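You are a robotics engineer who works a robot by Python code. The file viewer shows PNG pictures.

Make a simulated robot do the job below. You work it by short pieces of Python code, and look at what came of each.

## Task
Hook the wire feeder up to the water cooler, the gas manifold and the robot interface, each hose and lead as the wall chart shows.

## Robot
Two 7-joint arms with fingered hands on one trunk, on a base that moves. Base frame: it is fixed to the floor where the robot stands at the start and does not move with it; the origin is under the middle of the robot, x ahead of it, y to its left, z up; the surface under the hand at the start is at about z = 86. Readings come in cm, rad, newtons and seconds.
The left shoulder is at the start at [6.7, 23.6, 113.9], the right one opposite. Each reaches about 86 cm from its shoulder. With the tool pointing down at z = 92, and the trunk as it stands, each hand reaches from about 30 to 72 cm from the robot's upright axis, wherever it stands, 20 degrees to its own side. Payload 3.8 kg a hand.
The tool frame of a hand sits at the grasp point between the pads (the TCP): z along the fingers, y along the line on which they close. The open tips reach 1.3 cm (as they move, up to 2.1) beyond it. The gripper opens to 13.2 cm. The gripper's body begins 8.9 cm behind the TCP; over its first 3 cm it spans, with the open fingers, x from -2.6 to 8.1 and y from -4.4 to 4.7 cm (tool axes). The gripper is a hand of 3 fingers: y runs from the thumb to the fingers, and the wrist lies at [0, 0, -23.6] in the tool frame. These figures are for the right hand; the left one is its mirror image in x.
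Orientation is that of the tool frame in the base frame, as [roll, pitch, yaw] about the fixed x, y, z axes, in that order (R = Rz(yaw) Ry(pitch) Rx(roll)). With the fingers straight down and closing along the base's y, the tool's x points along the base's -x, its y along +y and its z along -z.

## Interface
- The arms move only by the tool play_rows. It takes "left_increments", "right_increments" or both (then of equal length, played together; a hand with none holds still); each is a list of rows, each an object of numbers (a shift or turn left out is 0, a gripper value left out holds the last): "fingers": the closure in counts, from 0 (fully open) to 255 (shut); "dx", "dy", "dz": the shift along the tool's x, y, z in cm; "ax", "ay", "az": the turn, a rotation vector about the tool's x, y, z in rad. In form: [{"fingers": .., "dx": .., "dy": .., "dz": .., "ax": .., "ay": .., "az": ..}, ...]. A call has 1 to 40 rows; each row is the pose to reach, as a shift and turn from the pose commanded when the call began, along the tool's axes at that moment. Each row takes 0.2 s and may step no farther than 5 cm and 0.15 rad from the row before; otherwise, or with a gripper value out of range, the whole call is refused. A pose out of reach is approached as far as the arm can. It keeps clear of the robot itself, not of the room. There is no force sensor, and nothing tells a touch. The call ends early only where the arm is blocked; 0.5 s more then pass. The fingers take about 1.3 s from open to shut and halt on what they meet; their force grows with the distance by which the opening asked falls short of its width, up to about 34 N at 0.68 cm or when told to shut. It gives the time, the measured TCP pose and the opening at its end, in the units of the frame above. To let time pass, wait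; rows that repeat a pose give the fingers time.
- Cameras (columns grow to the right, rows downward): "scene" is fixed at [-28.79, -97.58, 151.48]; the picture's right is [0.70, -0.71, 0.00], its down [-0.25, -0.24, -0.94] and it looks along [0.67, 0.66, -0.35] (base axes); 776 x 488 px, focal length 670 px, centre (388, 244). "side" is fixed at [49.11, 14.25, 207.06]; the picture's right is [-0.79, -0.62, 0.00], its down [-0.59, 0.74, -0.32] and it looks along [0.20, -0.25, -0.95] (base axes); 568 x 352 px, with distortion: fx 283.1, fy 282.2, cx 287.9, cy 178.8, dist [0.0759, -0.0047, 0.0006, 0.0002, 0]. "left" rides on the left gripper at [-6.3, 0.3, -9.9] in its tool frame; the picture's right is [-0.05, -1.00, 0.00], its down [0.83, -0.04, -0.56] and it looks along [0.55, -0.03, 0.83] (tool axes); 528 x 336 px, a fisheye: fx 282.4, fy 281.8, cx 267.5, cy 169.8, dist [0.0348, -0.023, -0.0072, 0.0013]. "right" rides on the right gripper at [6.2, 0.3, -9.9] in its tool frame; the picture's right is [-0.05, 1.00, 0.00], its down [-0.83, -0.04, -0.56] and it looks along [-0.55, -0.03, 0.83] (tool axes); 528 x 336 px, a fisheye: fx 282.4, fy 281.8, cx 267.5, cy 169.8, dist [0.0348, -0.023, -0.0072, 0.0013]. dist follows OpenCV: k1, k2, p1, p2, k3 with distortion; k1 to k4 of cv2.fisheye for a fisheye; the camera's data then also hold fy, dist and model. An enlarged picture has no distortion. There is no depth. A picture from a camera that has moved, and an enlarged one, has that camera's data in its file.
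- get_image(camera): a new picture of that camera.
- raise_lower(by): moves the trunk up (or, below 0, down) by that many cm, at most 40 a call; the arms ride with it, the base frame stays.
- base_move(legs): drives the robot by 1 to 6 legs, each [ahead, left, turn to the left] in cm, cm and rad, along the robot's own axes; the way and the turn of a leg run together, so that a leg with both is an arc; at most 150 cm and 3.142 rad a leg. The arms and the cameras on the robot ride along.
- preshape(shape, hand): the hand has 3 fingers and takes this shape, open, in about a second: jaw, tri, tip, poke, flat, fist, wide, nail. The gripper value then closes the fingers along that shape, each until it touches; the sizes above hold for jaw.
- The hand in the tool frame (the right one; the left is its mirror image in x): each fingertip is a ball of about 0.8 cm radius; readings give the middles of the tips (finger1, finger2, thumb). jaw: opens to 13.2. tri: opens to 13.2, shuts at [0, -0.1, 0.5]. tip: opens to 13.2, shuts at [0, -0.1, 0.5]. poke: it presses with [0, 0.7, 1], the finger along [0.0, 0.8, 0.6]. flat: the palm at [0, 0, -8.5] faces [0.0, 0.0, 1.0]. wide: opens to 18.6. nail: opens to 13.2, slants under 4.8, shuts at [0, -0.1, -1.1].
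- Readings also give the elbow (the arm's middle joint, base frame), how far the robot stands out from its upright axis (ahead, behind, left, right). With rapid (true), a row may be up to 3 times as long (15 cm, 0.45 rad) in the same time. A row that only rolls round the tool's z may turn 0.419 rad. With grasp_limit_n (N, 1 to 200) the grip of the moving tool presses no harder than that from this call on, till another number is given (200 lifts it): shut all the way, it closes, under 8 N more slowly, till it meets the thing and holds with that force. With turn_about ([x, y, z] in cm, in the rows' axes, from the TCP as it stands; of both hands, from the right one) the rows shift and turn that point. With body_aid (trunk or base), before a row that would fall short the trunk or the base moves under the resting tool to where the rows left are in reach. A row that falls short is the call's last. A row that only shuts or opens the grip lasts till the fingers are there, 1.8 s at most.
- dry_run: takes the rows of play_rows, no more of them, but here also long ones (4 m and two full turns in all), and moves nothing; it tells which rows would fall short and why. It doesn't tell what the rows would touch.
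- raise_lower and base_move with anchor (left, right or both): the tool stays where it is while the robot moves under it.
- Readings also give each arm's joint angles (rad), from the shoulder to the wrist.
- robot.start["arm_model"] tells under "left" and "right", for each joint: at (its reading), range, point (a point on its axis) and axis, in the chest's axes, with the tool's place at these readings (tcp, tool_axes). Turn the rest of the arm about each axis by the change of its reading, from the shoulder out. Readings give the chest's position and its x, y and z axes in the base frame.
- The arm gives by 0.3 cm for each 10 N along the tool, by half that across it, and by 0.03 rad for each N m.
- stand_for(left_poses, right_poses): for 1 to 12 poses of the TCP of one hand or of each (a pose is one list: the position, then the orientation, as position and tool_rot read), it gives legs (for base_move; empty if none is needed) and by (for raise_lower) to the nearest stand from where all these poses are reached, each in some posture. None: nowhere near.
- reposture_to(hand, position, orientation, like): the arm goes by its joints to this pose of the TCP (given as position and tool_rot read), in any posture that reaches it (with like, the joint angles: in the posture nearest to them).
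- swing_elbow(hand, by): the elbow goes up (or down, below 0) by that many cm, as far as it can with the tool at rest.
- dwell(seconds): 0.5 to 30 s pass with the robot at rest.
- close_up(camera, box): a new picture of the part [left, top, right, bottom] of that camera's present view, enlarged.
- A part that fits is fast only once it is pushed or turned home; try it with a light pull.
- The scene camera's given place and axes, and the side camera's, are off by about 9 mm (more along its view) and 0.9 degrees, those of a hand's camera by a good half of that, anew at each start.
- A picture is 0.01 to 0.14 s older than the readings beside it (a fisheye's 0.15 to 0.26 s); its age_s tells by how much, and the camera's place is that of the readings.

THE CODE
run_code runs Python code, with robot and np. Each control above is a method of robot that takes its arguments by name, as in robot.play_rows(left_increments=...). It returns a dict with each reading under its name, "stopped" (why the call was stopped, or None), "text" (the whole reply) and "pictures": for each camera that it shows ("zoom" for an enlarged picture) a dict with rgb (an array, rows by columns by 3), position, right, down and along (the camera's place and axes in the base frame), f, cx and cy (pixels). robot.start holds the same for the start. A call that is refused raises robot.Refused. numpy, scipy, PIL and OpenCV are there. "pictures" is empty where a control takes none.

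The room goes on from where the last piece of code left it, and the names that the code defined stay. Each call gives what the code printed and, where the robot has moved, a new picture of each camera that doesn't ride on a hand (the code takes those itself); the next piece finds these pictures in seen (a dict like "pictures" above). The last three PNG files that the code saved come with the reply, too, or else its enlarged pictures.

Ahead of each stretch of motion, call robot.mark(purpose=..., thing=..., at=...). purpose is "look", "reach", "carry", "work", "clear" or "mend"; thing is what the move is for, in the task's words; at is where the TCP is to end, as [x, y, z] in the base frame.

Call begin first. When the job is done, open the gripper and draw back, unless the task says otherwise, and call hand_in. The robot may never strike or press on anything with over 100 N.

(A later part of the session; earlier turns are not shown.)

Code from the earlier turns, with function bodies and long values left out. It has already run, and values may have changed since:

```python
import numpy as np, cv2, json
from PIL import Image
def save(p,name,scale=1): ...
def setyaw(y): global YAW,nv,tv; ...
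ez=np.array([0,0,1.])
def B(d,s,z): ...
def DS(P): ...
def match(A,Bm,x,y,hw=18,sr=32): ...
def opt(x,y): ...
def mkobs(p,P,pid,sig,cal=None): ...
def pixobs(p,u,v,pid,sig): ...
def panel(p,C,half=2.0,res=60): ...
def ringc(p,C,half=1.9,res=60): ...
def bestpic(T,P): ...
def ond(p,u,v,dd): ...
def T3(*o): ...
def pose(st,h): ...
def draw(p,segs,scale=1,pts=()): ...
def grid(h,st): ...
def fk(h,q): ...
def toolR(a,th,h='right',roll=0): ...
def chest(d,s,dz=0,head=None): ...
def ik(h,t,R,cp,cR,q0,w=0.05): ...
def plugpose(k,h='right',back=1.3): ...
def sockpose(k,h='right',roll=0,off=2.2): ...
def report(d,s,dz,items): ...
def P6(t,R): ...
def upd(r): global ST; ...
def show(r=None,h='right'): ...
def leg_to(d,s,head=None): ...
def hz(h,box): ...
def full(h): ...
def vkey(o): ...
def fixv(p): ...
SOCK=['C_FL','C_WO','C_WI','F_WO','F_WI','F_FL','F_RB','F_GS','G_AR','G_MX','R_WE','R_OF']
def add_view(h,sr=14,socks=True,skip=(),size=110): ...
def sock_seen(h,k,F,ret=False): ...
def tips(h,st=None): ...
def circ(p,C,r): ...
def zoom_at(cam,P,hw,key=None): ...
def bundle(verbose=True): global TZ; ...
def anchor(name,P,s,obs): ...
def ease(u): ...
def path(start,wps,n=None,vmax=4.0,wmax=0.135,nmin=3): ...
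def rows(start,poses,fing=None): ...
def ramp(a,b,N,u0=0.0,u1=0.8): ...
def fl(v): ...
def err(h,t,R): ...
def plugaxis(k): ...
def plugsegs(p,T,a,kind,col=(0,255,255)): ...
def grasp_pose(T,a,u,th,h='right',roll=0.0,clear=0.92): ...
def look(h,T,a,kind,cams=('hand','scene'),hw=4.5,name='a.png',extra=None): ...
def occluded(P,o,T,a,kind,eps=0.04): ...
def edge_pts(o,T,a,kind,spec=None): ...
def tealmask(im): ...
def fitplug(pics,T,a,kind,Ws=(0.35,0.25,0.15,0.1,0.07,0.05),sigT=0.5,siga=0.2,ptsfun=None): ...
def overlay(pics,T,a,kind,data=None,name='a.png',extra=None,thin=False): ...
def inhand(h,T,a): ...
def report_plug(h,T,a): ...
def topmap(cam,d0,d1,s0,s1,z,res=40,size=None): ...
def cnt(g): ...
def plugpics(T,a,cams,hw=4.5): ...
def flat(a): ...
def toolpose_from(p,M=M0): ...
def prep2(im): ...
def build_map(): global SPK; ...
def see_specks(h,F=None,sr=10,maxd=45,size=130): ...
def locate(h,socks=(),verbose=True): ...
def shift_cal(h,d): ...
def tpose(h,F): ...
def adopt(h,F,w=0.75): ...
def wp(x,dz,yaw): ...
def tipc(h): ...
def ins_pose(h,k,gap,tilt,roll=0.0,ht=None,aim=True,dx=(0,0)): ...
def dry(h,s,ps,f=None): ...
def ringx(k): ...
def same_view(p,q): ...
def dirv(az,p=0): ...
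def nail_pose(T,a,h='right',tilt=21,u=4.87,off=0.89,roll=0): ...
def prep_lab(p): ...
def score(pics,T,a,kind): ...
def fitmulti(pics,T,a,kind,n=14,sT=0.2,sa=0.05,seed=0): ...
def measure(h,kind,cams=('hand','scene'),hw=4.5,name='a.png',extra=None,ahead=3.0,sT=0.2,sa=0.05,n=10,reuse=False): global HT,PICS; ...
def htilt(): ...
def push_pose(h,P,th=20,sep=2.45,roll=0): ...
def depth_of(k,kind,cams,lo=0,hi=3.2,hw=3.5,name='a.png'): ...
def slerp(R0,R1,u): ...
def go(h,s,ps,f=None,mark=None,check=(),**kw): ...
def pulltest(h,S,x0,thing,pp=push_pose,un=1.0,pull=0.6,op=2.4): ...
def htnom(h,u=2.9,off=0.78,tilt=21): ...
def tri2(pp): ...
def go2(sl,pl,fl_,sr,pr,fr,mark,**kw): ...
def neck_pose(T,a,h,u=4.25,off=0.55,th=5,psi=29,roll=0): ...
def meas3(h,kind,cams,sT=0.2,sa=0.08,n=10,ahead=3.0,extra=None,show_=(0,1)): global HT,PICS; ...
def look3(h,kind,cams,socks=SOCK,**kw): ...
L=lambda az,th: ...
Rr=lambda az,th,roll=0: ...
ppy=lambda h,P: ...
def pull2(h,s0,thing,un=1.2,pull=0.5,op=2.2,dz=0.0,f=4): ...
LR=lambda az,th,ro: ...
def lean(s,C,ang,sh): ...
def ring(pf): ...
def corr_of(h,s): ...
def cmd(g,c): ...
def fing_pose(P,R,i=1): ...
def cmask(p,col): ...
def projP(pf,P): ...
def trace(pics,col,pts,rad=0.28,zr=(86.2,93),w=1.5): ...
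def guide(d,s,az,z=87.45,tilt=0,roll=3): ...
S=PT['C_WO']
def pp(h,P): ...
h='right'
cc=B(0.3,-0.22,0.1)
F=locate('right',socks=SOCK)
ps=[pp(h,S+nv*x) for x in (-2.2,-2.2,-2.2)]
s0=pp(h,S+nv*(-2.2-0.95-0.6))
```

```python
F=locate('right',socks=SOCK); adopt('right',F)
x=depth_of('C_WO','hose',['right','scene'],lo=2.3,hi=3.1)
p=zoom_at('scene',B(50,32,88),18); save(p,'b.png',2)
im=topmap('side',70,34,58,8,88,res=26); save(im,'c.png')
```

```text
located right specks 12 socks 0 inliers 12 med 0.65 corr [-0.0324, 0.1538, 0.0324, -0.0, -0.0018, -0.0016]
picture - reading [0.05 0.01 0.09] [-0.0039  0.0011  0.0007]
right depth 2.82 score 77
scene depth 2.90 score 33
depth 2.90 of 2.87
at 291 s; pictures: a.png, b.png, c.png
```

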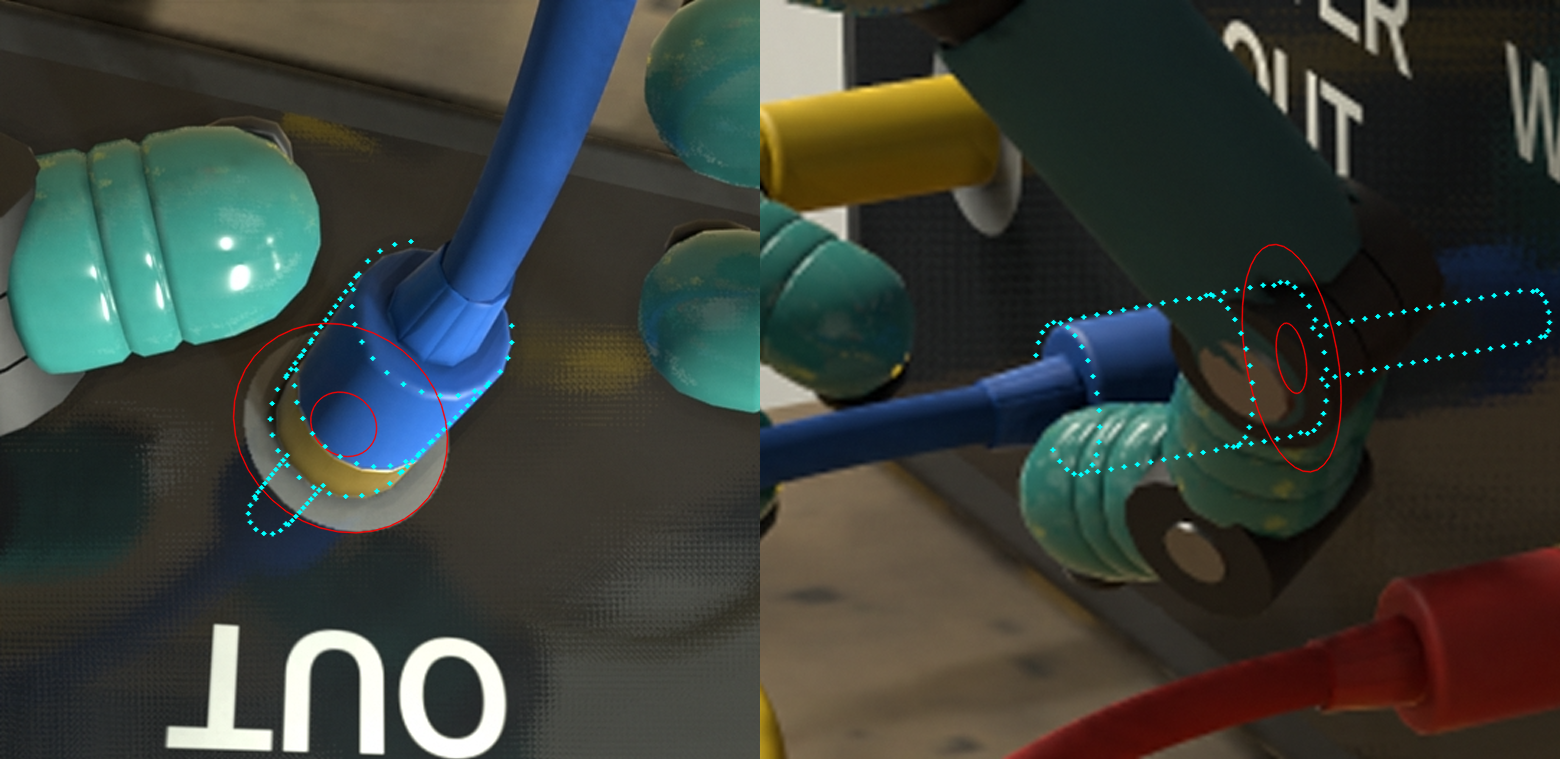

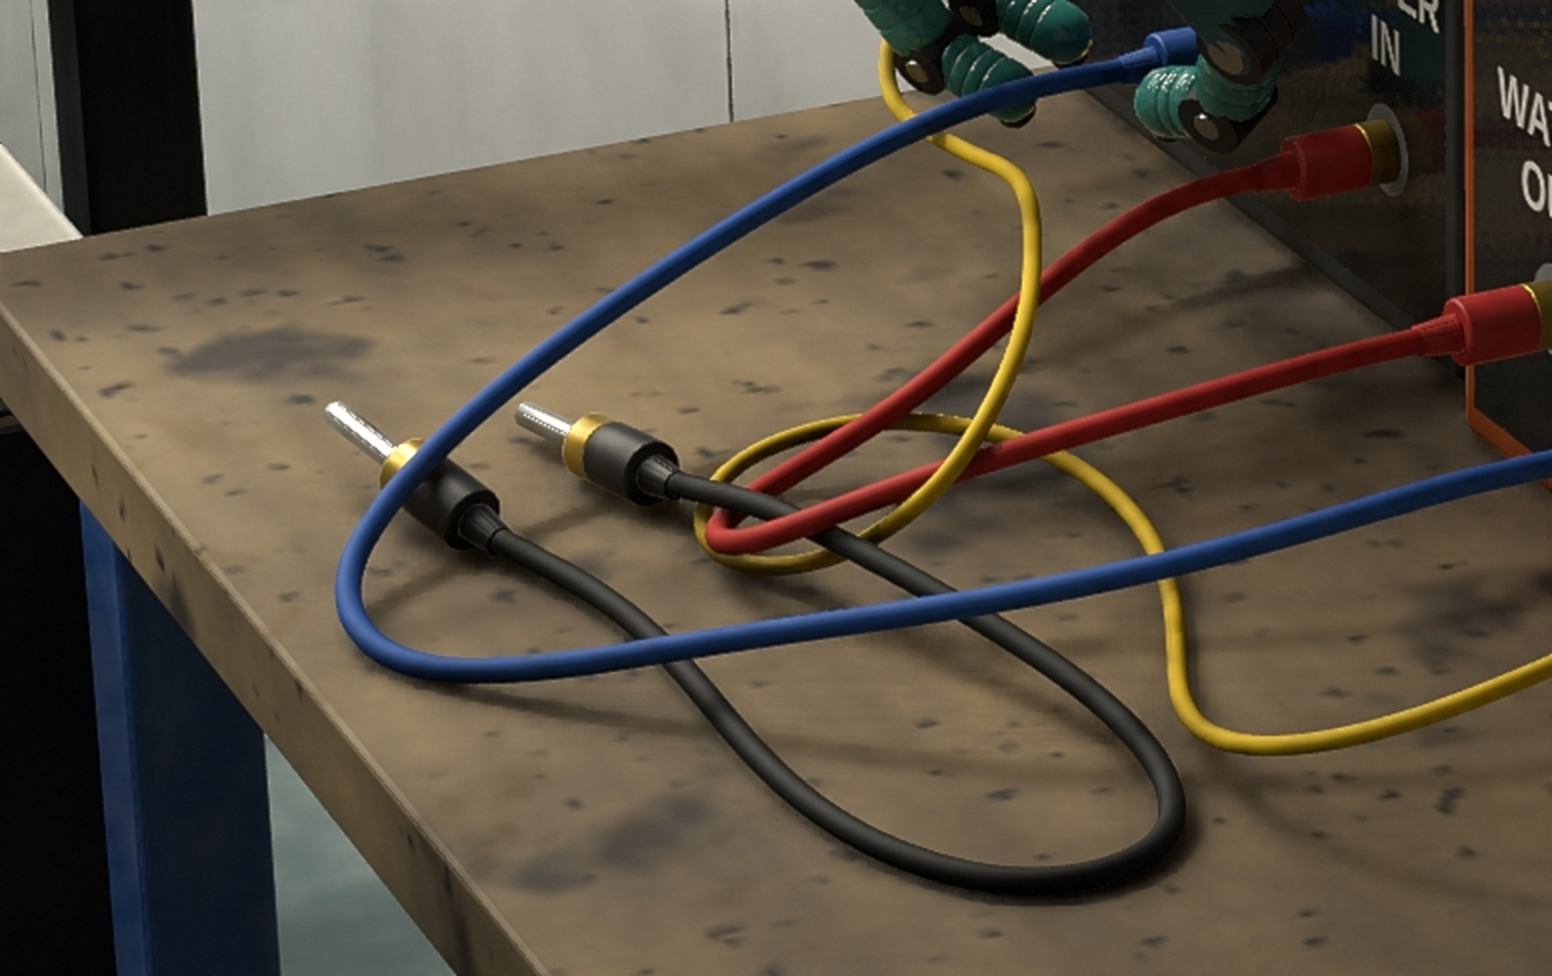

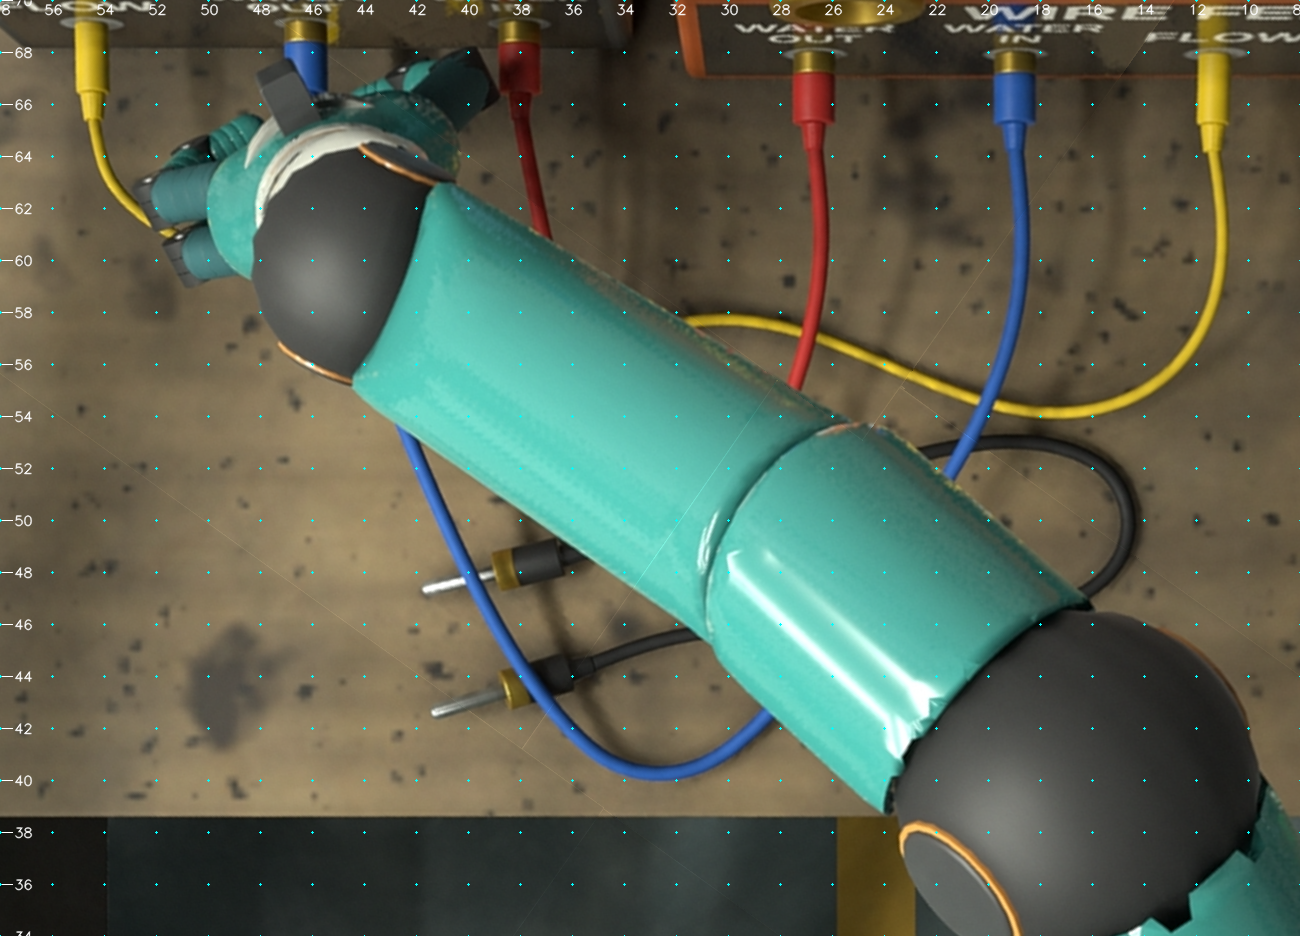

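```python
h='right'
def peg(d,s,az,z=86.9,tilt=0.0):
    "the middle of the pinch at (d,s), tips' middles at z"
    R=toolR(dirv(az,0),np.radians(tilt),h); return B(d,s,z)-R@np.array([0,0,-1.1]),R
g=peg(50,14.7,4,89.0); g=(g[0]+B(0.2,-0.1,0),g[1])
w=[(s0[0]+ez*4-nv*1.5,s0[1]),(B(56,34,97),Rr(18,10,6)),(B(51,19,94),Rr(6,2,0)),g]
ps=path(s0,w)+[g]*2; print(len(ps))
r=go(h,s0,ps,[None]*5+[cnt(1.2)]*(len(ps)-5),mark=('reach','black hose: its loop',g[0]-ez*2),check=[peg(50,14.7,4),peg(51,6,15),peg(56,-4,25),peg(59,-27,10)])
if r: s0=g
```

```text
16
t=294.4 right stopped: None DS [50.05 14.75 87.89] gap 1.21 q [ 2.55  0.85 -2.4   2.08 -1.11  0.68  2.7 ] elbow [ 40.  -3. 134.] tips [[1.21, 1.39, -1.14], [-1.18, 1.48, -1.12], [0.0, -1.48, -1.24]]
([-0.15, 0.15, -0.01], [0.0057, -0.0016, 0.0067])
at 294 s; pictures: scene, side
```

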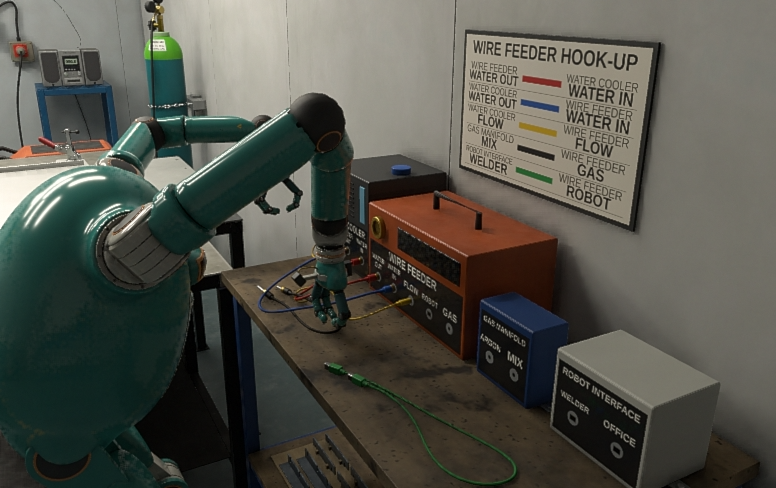

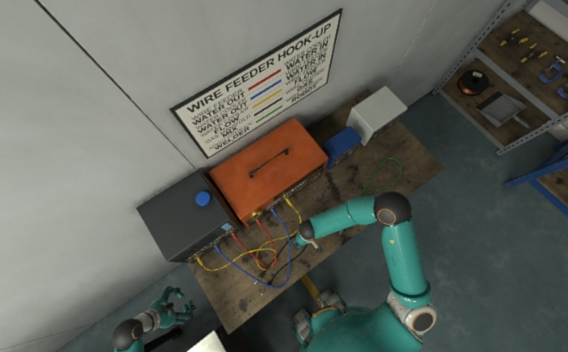

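```python
F=locate('right'); adopt('right',F); print([DS(x).round(2) for x in tips(h)])
im=topmap('right',57,43,24,8,86.25,res=45); save(im,'a.png')
im=topmap('side',70,34,58,0,87,res=26); save(im,'c.png')
locate('left'); p=zoom_at('left',B(48,35,87),9); p2=zoom_at('scene',B(48,33,87.5),9)
save(np.hstack([np.array(Image.fromarray(x['rgb']).resize((x['rgb'].shape[1]*620//x['rgb'].shape[0],620))) for x in (p,p2)]),'b.png')
```

```text
located right specks 65 socks 0 inliers 62 med 0.55 corr [0.0351, 0.0822, 0.0651, -0.0011, 0.0007, 0.0015]
picture - reading [-0.05 -0.    0.04] [-0.0003 -0.0025  0.0007]
[array([48.7 , 16.03, 89.06]), array([51.08, 16.3 , 89.05]), array([50.13, 13.26, 89.15])]
located left specks 49 socks 0 inliers 49 med 0.48 corr [-0.0738, -0.0667, -0.0034, 0.0003, 0.0021, 0.0008]
at 294 s; pictures: a.png, c.png, b.png
```

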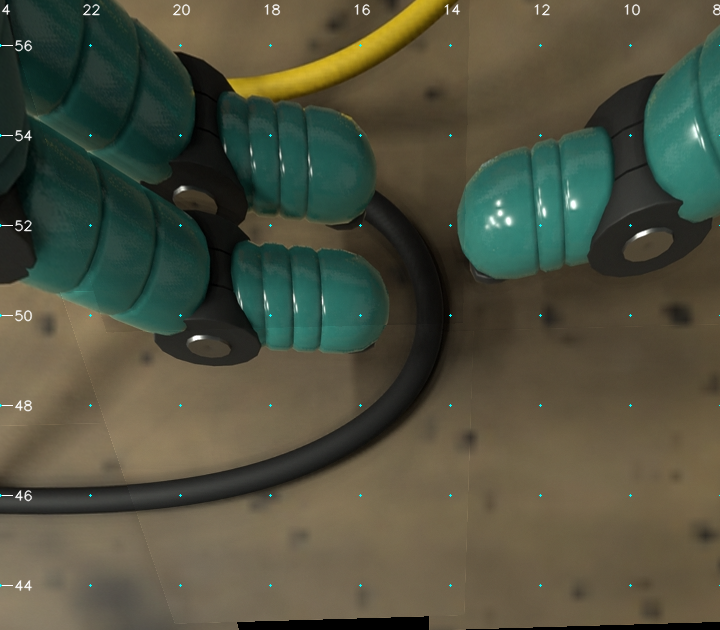

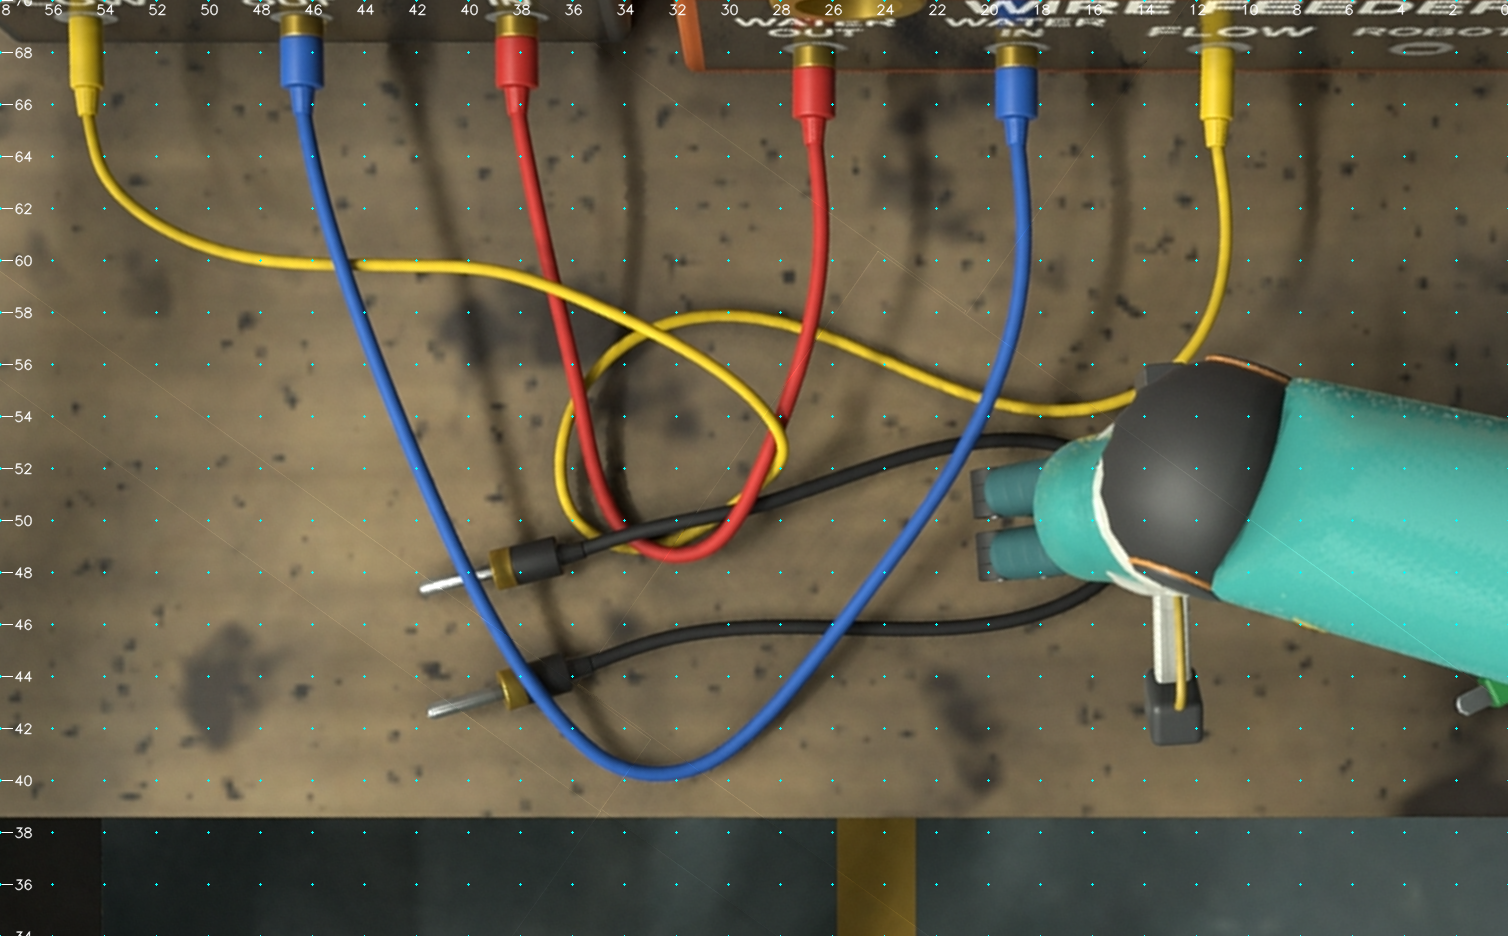

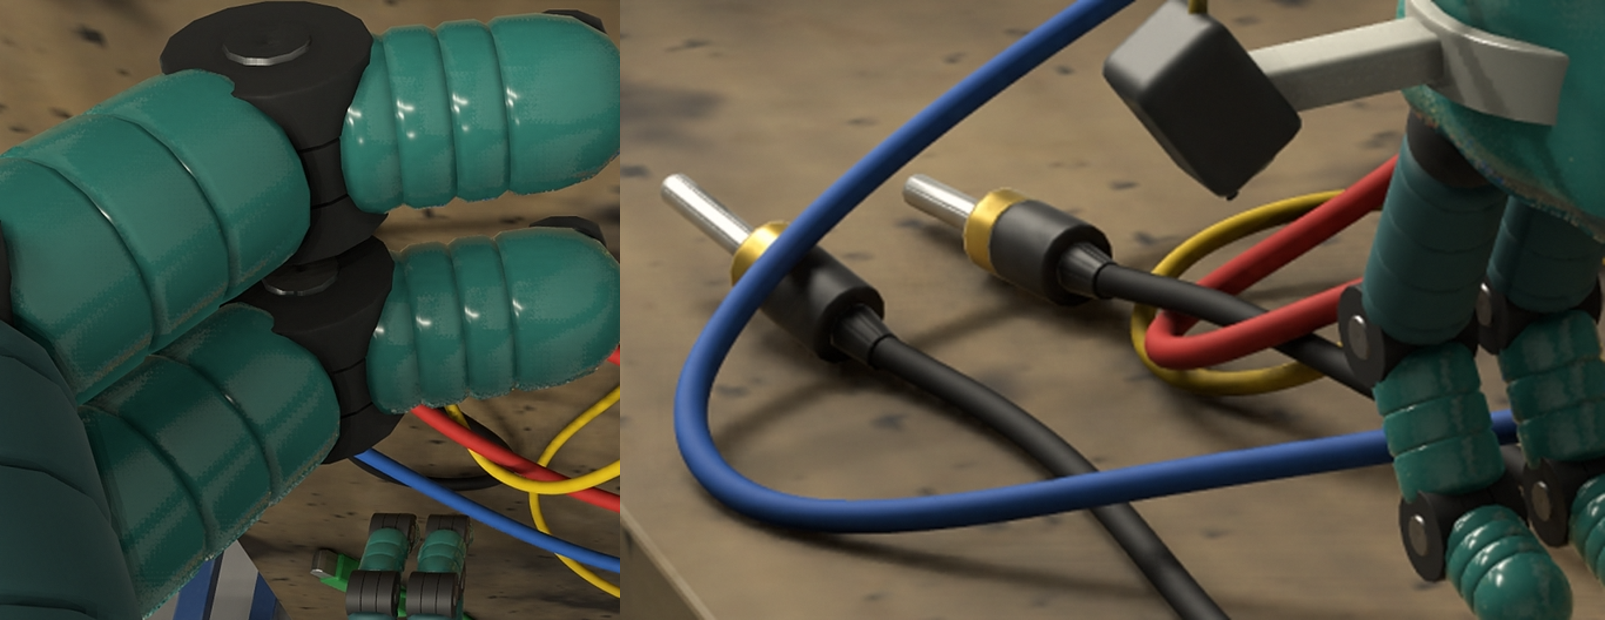

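```python
h='right'; c=corr_of(h,s0)
g0=cmd(peg(50,14.75,4,86.88),c)
ps=path(s0,[g0],n=3)+[g0]
r=go(h,s0,ps,[None,None,None,cnt(0.3)],mark=('reach','black hose: its loop'),grasp_limit_n=8); s0=g0
g=cmd(peg(50.8,7.5,8,86.88),c)
ps=path(s0,[g],n=9)+[g]
r=go(h,s0,ps,mark=('carry','black hose: draw it out from under the blue and red hoses',B(59,-26,86))); s0=g
```

```text
t=297.2 right stopped: None DS [49.99 14.71 85.91] gap 0.29 q [ 2.51  0.81 -2.42  2.06 -1.15  0.64  2.74] elbow [ 41.  -2. 133.] tips [[1.19, 0.87, -1.1], [-1.2, 0.84, -1.19], [-0.01, -1.02, -1.17]]
([-0.19, 0.1, 0.15], [0.003, 0.0002, 0.0054])
t=299.6 right stopped: None DS [50.79  7.53 85.9 ] gap 0.32 q [ 2.37  1.11 -2.31  2.09 -1.33  0.82  2.59] elbow [ 39. -12. 129.] tips [[1.19, 0.87, -1.1], [-1.18, 1.04, -1.06], [-0.01, -1.02, -1.17]]
([-0.19, 0.17, 0.14], [0.0051, -0.0017, -0.0005])
at 300 s; pictures: scene, side
```

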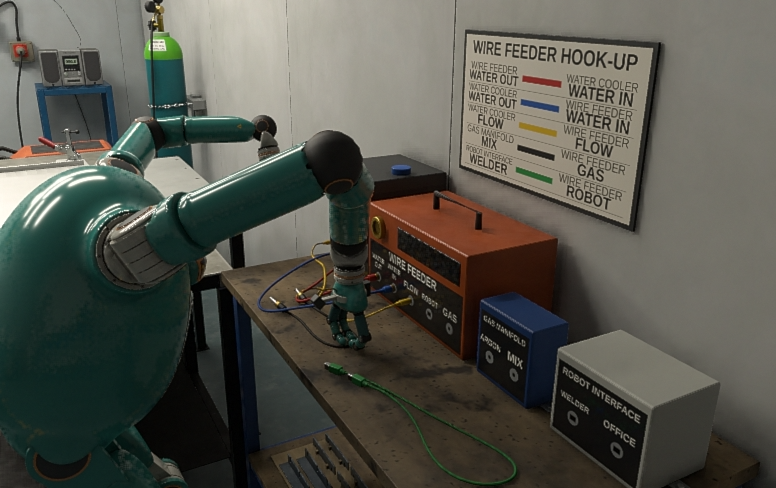

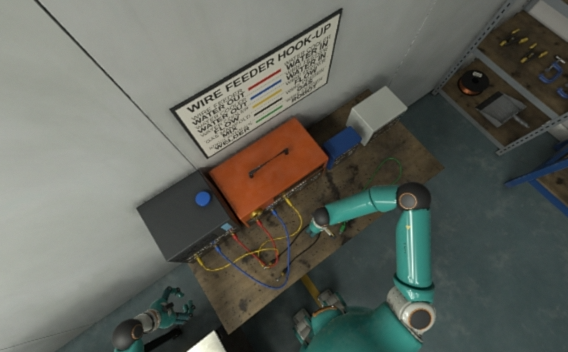

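```python
F=locate('right'); adopt('right',F); print([DS(x).round(2) for x in tips(h)])
def tangle(s1=0,hw=13,C=(48,28,87.5)):
    im=topmap('side',70,36,50,s1,87,res=min(26,int(1600/(50-s1)))); save(im,'c.png')
    p2=zoom_at('scene',B(*C),hw); save(p2,'b.png',1.7)
tangle(); save(full('right'),'a.png',1.5)
```

```text
located right specks 64 socks 0 inliers 60 med 0.55 corr [0.0744, 0.0952, 0.0995, -0.0014, 0.0024, 0.0021]
picture - reading [ 0.04  0.12 -0.05] [ 0.0011 -0.001   0.0006]
[array([49.53,  8.32, 86.97]), array([51.85,  8.8 , 86.93]), array([50.97,  6.61, 87.04])]
at 300 s; pictures: c.png, b.png, a.png
```

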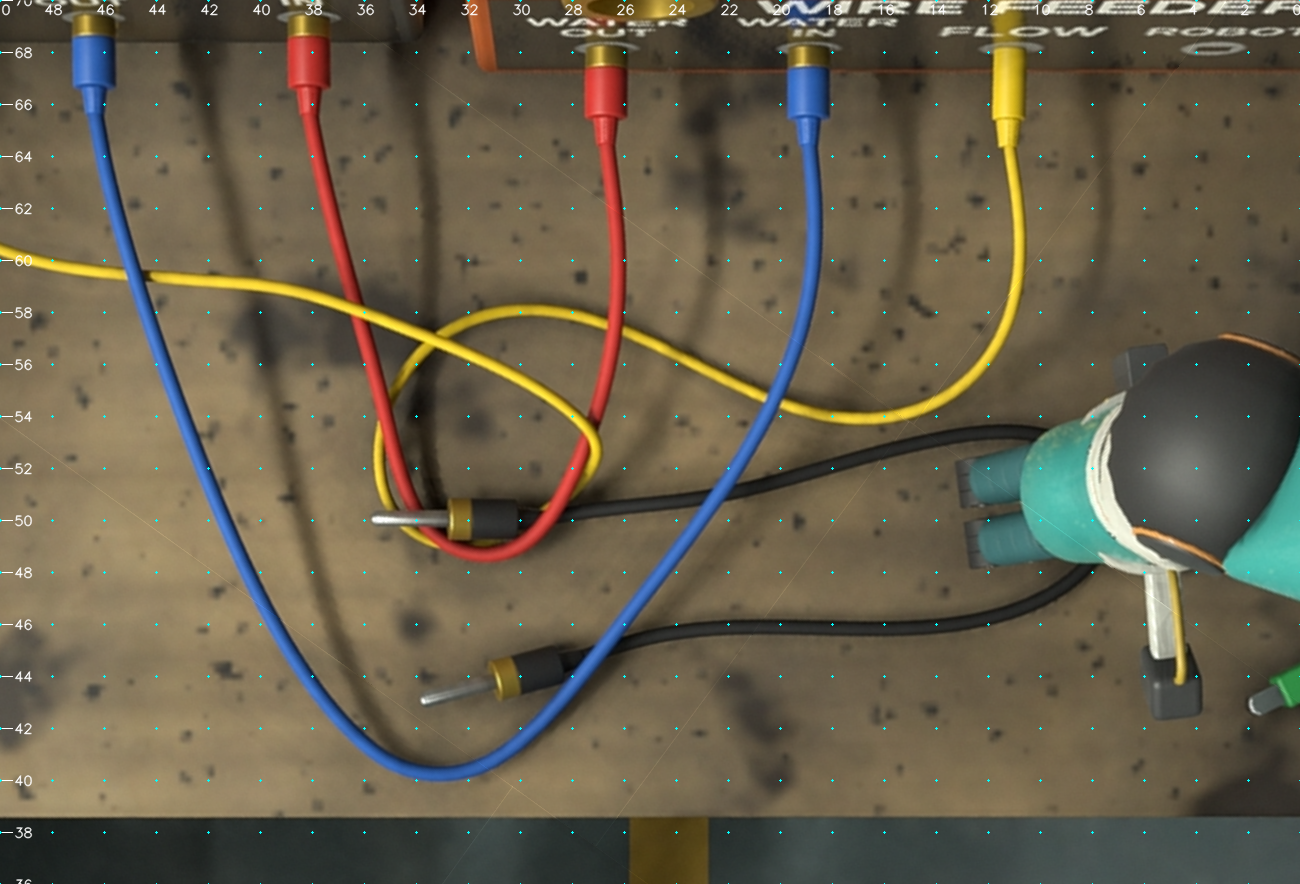

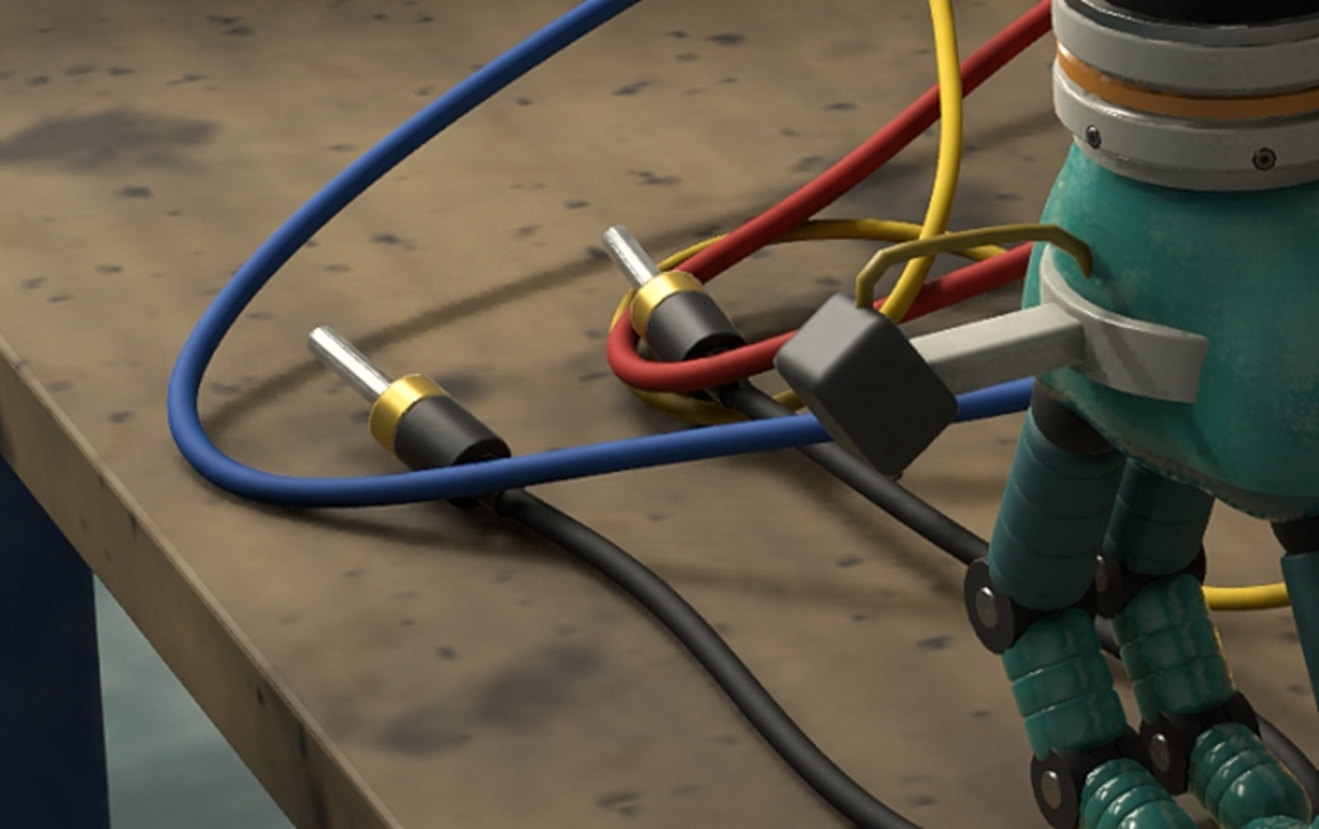

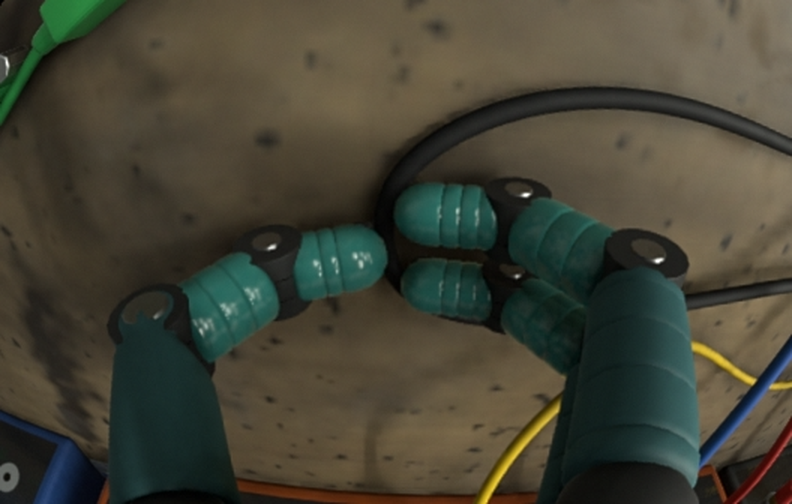

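```python
g=cmd(peg(52.8,-0.5,14,86.84),c)
ps=path(s0,[g],n=10)+[g]
r=go(h,s0,ps); s0=g
```

```text
t=301.8 right stopped: None DS [52.68 -0.56 85.91] gap 0.31 q [ 2.19  1.37 -2.14  2.   -1.39  1.    2.24] elbow [ 35. -19. 125.] tips [[1.26, 1.04, -1.14], [-1.18, 1.04, -1.06], [-0.01, -1.02, -1.17]]
([-0.31, 0.08, 0.19], [0.0068, 0.0007, 0.0058])
at 302 s; pictures: scene, side
```

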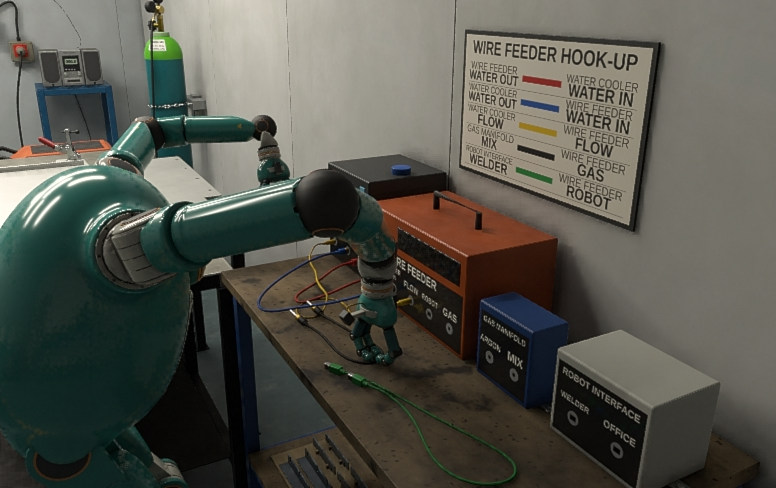

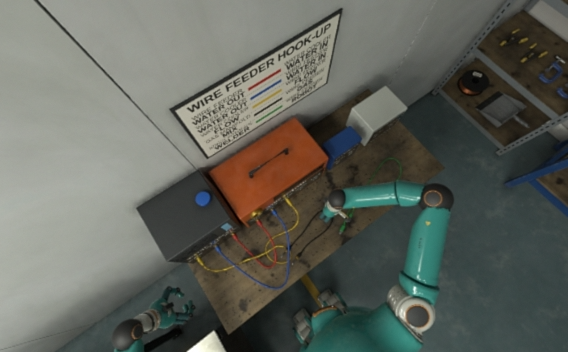

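```python
F=locate('right'); adopt('right',F); print([DS(x).round(2) for x in tips(h)])
tangle(-8,13,(48,24,87.5))
```

```text
located right specks 47 socks 0 inliers 46 med 0.43 corr [0.1078, 0.1803, 0.0534, -0.0017, -0.0038, 0.006]
picture - reading [-0.05  0.18 -0.07] [-0.0006 -0.0002 -0.0065]
[array([51.17,  0.28, 87.  ]), array([53.54,  0.86, 86.92]), array([52.9 , -1.42, 87.03])]
at 302 s; pictures: c.png, b.png
```

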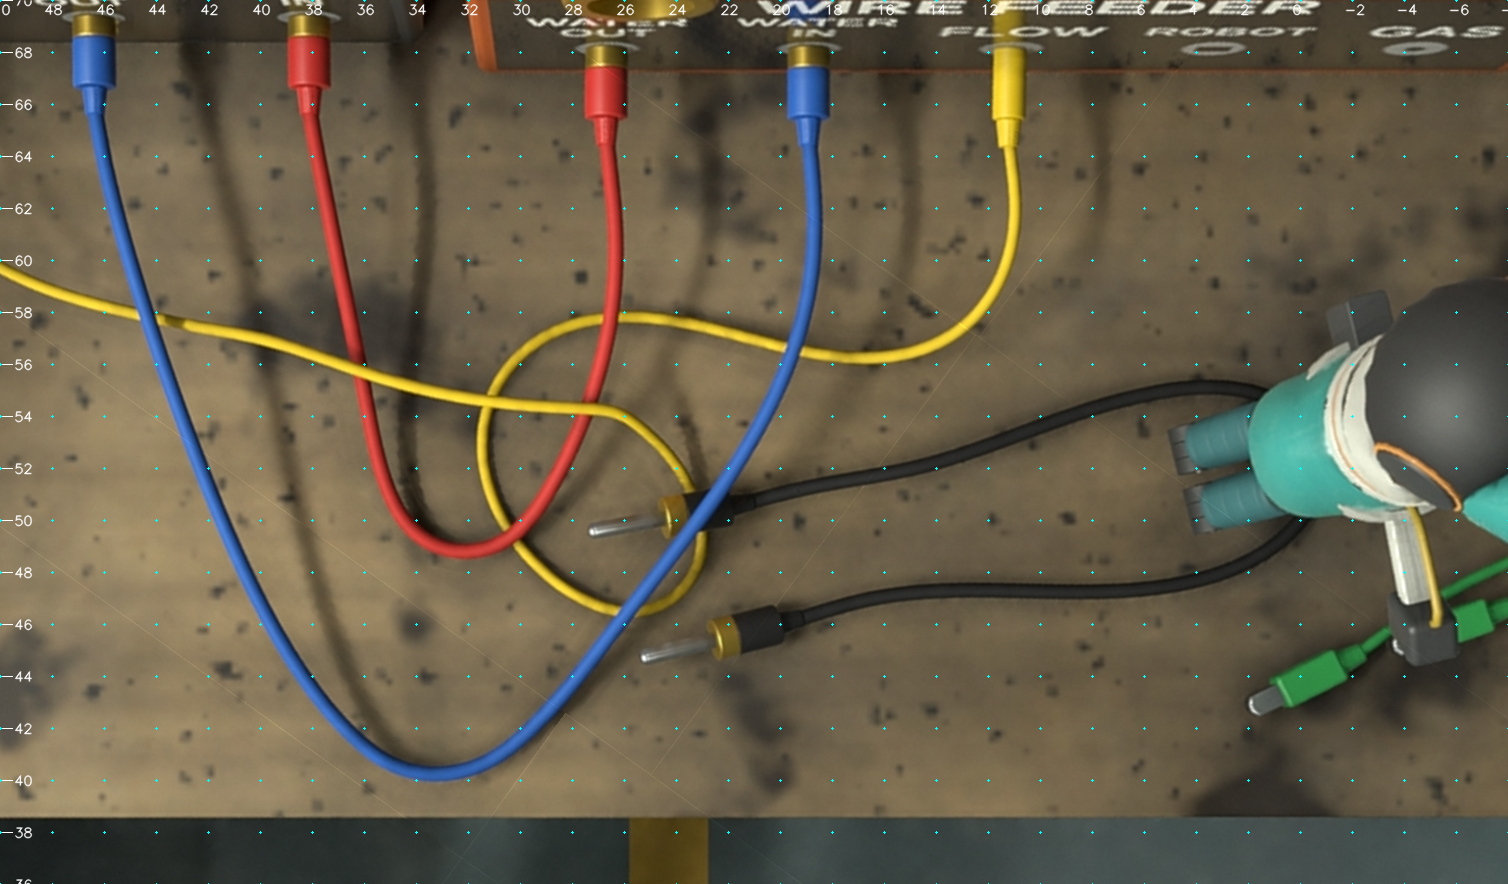

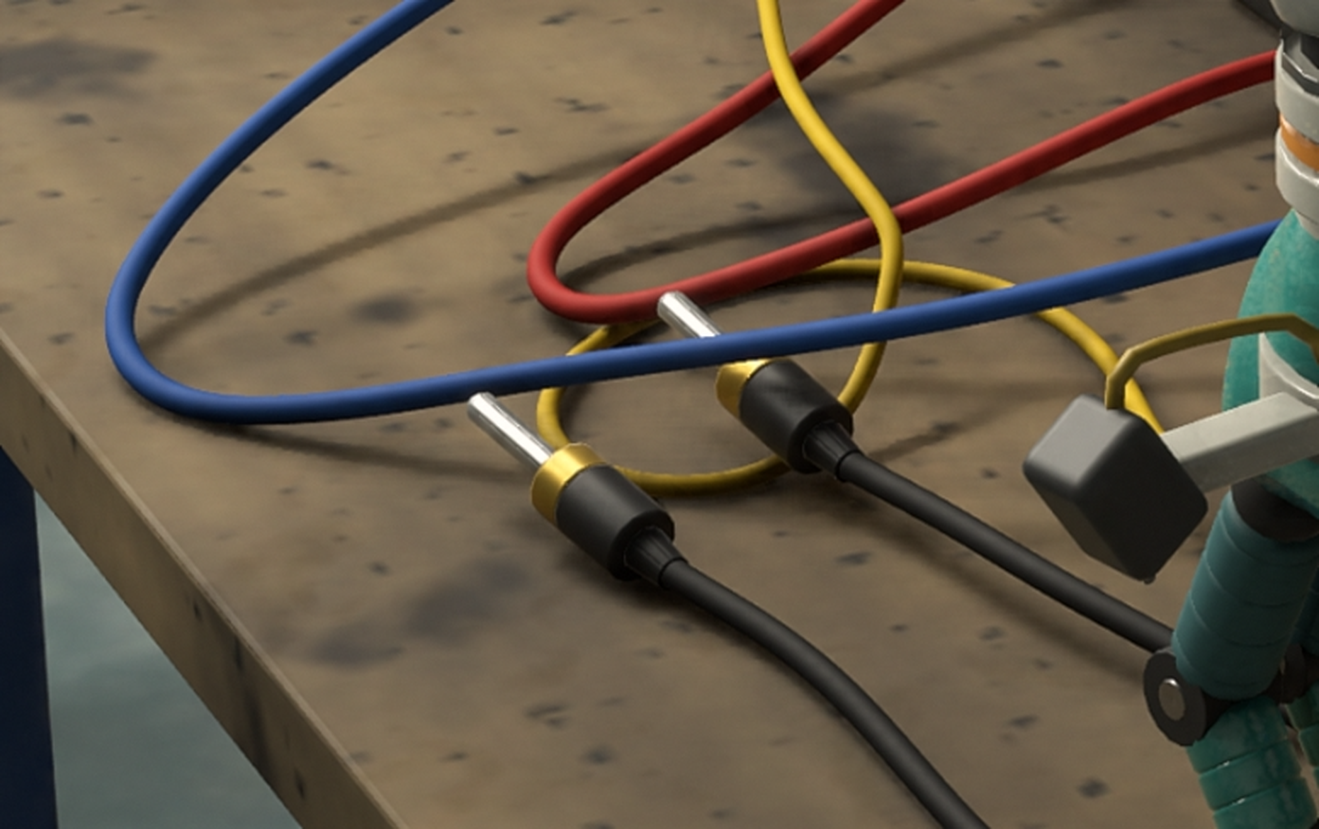

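```python
g=cmd(peg(60.5,-28.5,12,86.84),c)
ps=path(s0,[cmd(peg(55.6,-8,20,86.84),c),cmd(peg(58.6,-18,16,86.84),c),g],vmax=2.0)+[g]; print(len(ps))
r=go(h,s0,ps)
if r: s0=g
```

```text
21
t=306.1 right stopped: None DS [ 60.56 -28.41  85.8 ] gap 0.37 q [ 1.89  1.44 -2.07  1.07 -1.    1.16  1.2 ] elbow [ 34. -22. 120.] tips [[1.26, 1.04, -1.14], [-1.18, 1.04, -1.06], [0.04, -1.03, -1.34]]
([-0.12, 0.24, 0.08], [0.0022, 0.0028, 0.0057])
at 306 s; pictures: scene, side
```

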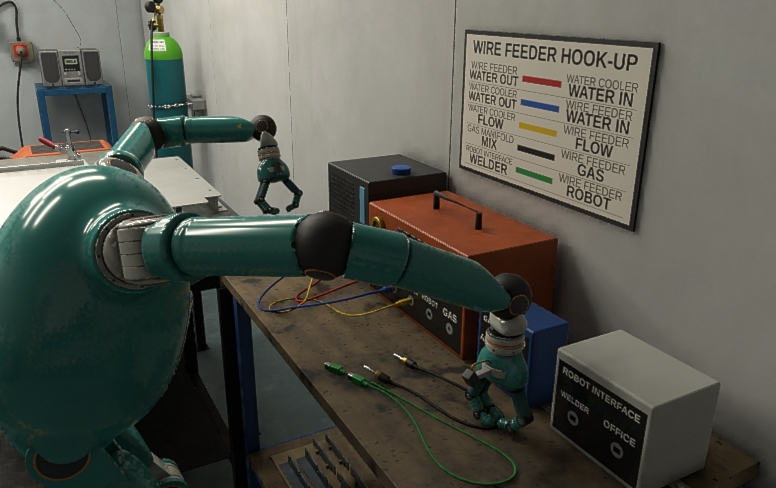

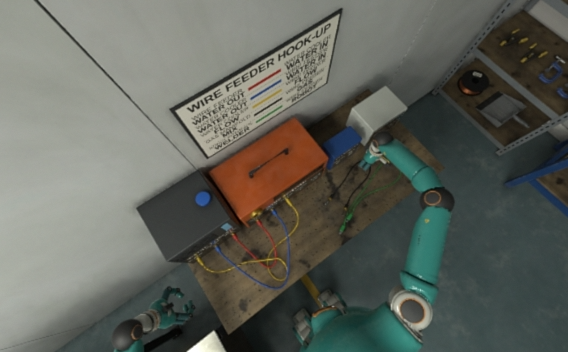

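```python
F=locate('right'); adopt('right',F); print([DS(x).round(2) for x in tips(h)])
im=topmap('side',70,36,20,-48,86.7,res=24); save(im,'c.png')
p2=zoom_at('scene',B(52,-12,87),20); save(p2,'b.png',1.7); save(full('right'),'a.png',1.5)
```

```text
located right specks 15 socks 0 inliers 12 med 0.67 corr [-0.1054, 0.1213, -0.0675, -0.0022, 0.001, -0.0008]
picture - reading [-0.04  0.03  0.01] [-0.0001  0.0009  0.0023]
[array([ 59.09, -27.62,  86.95]), array([ 61.48, -27.11,  86.86]), array([ 60.71, -29.39,  87.15])]
at 306 s; pictures: c.png, b.png, a.png
```

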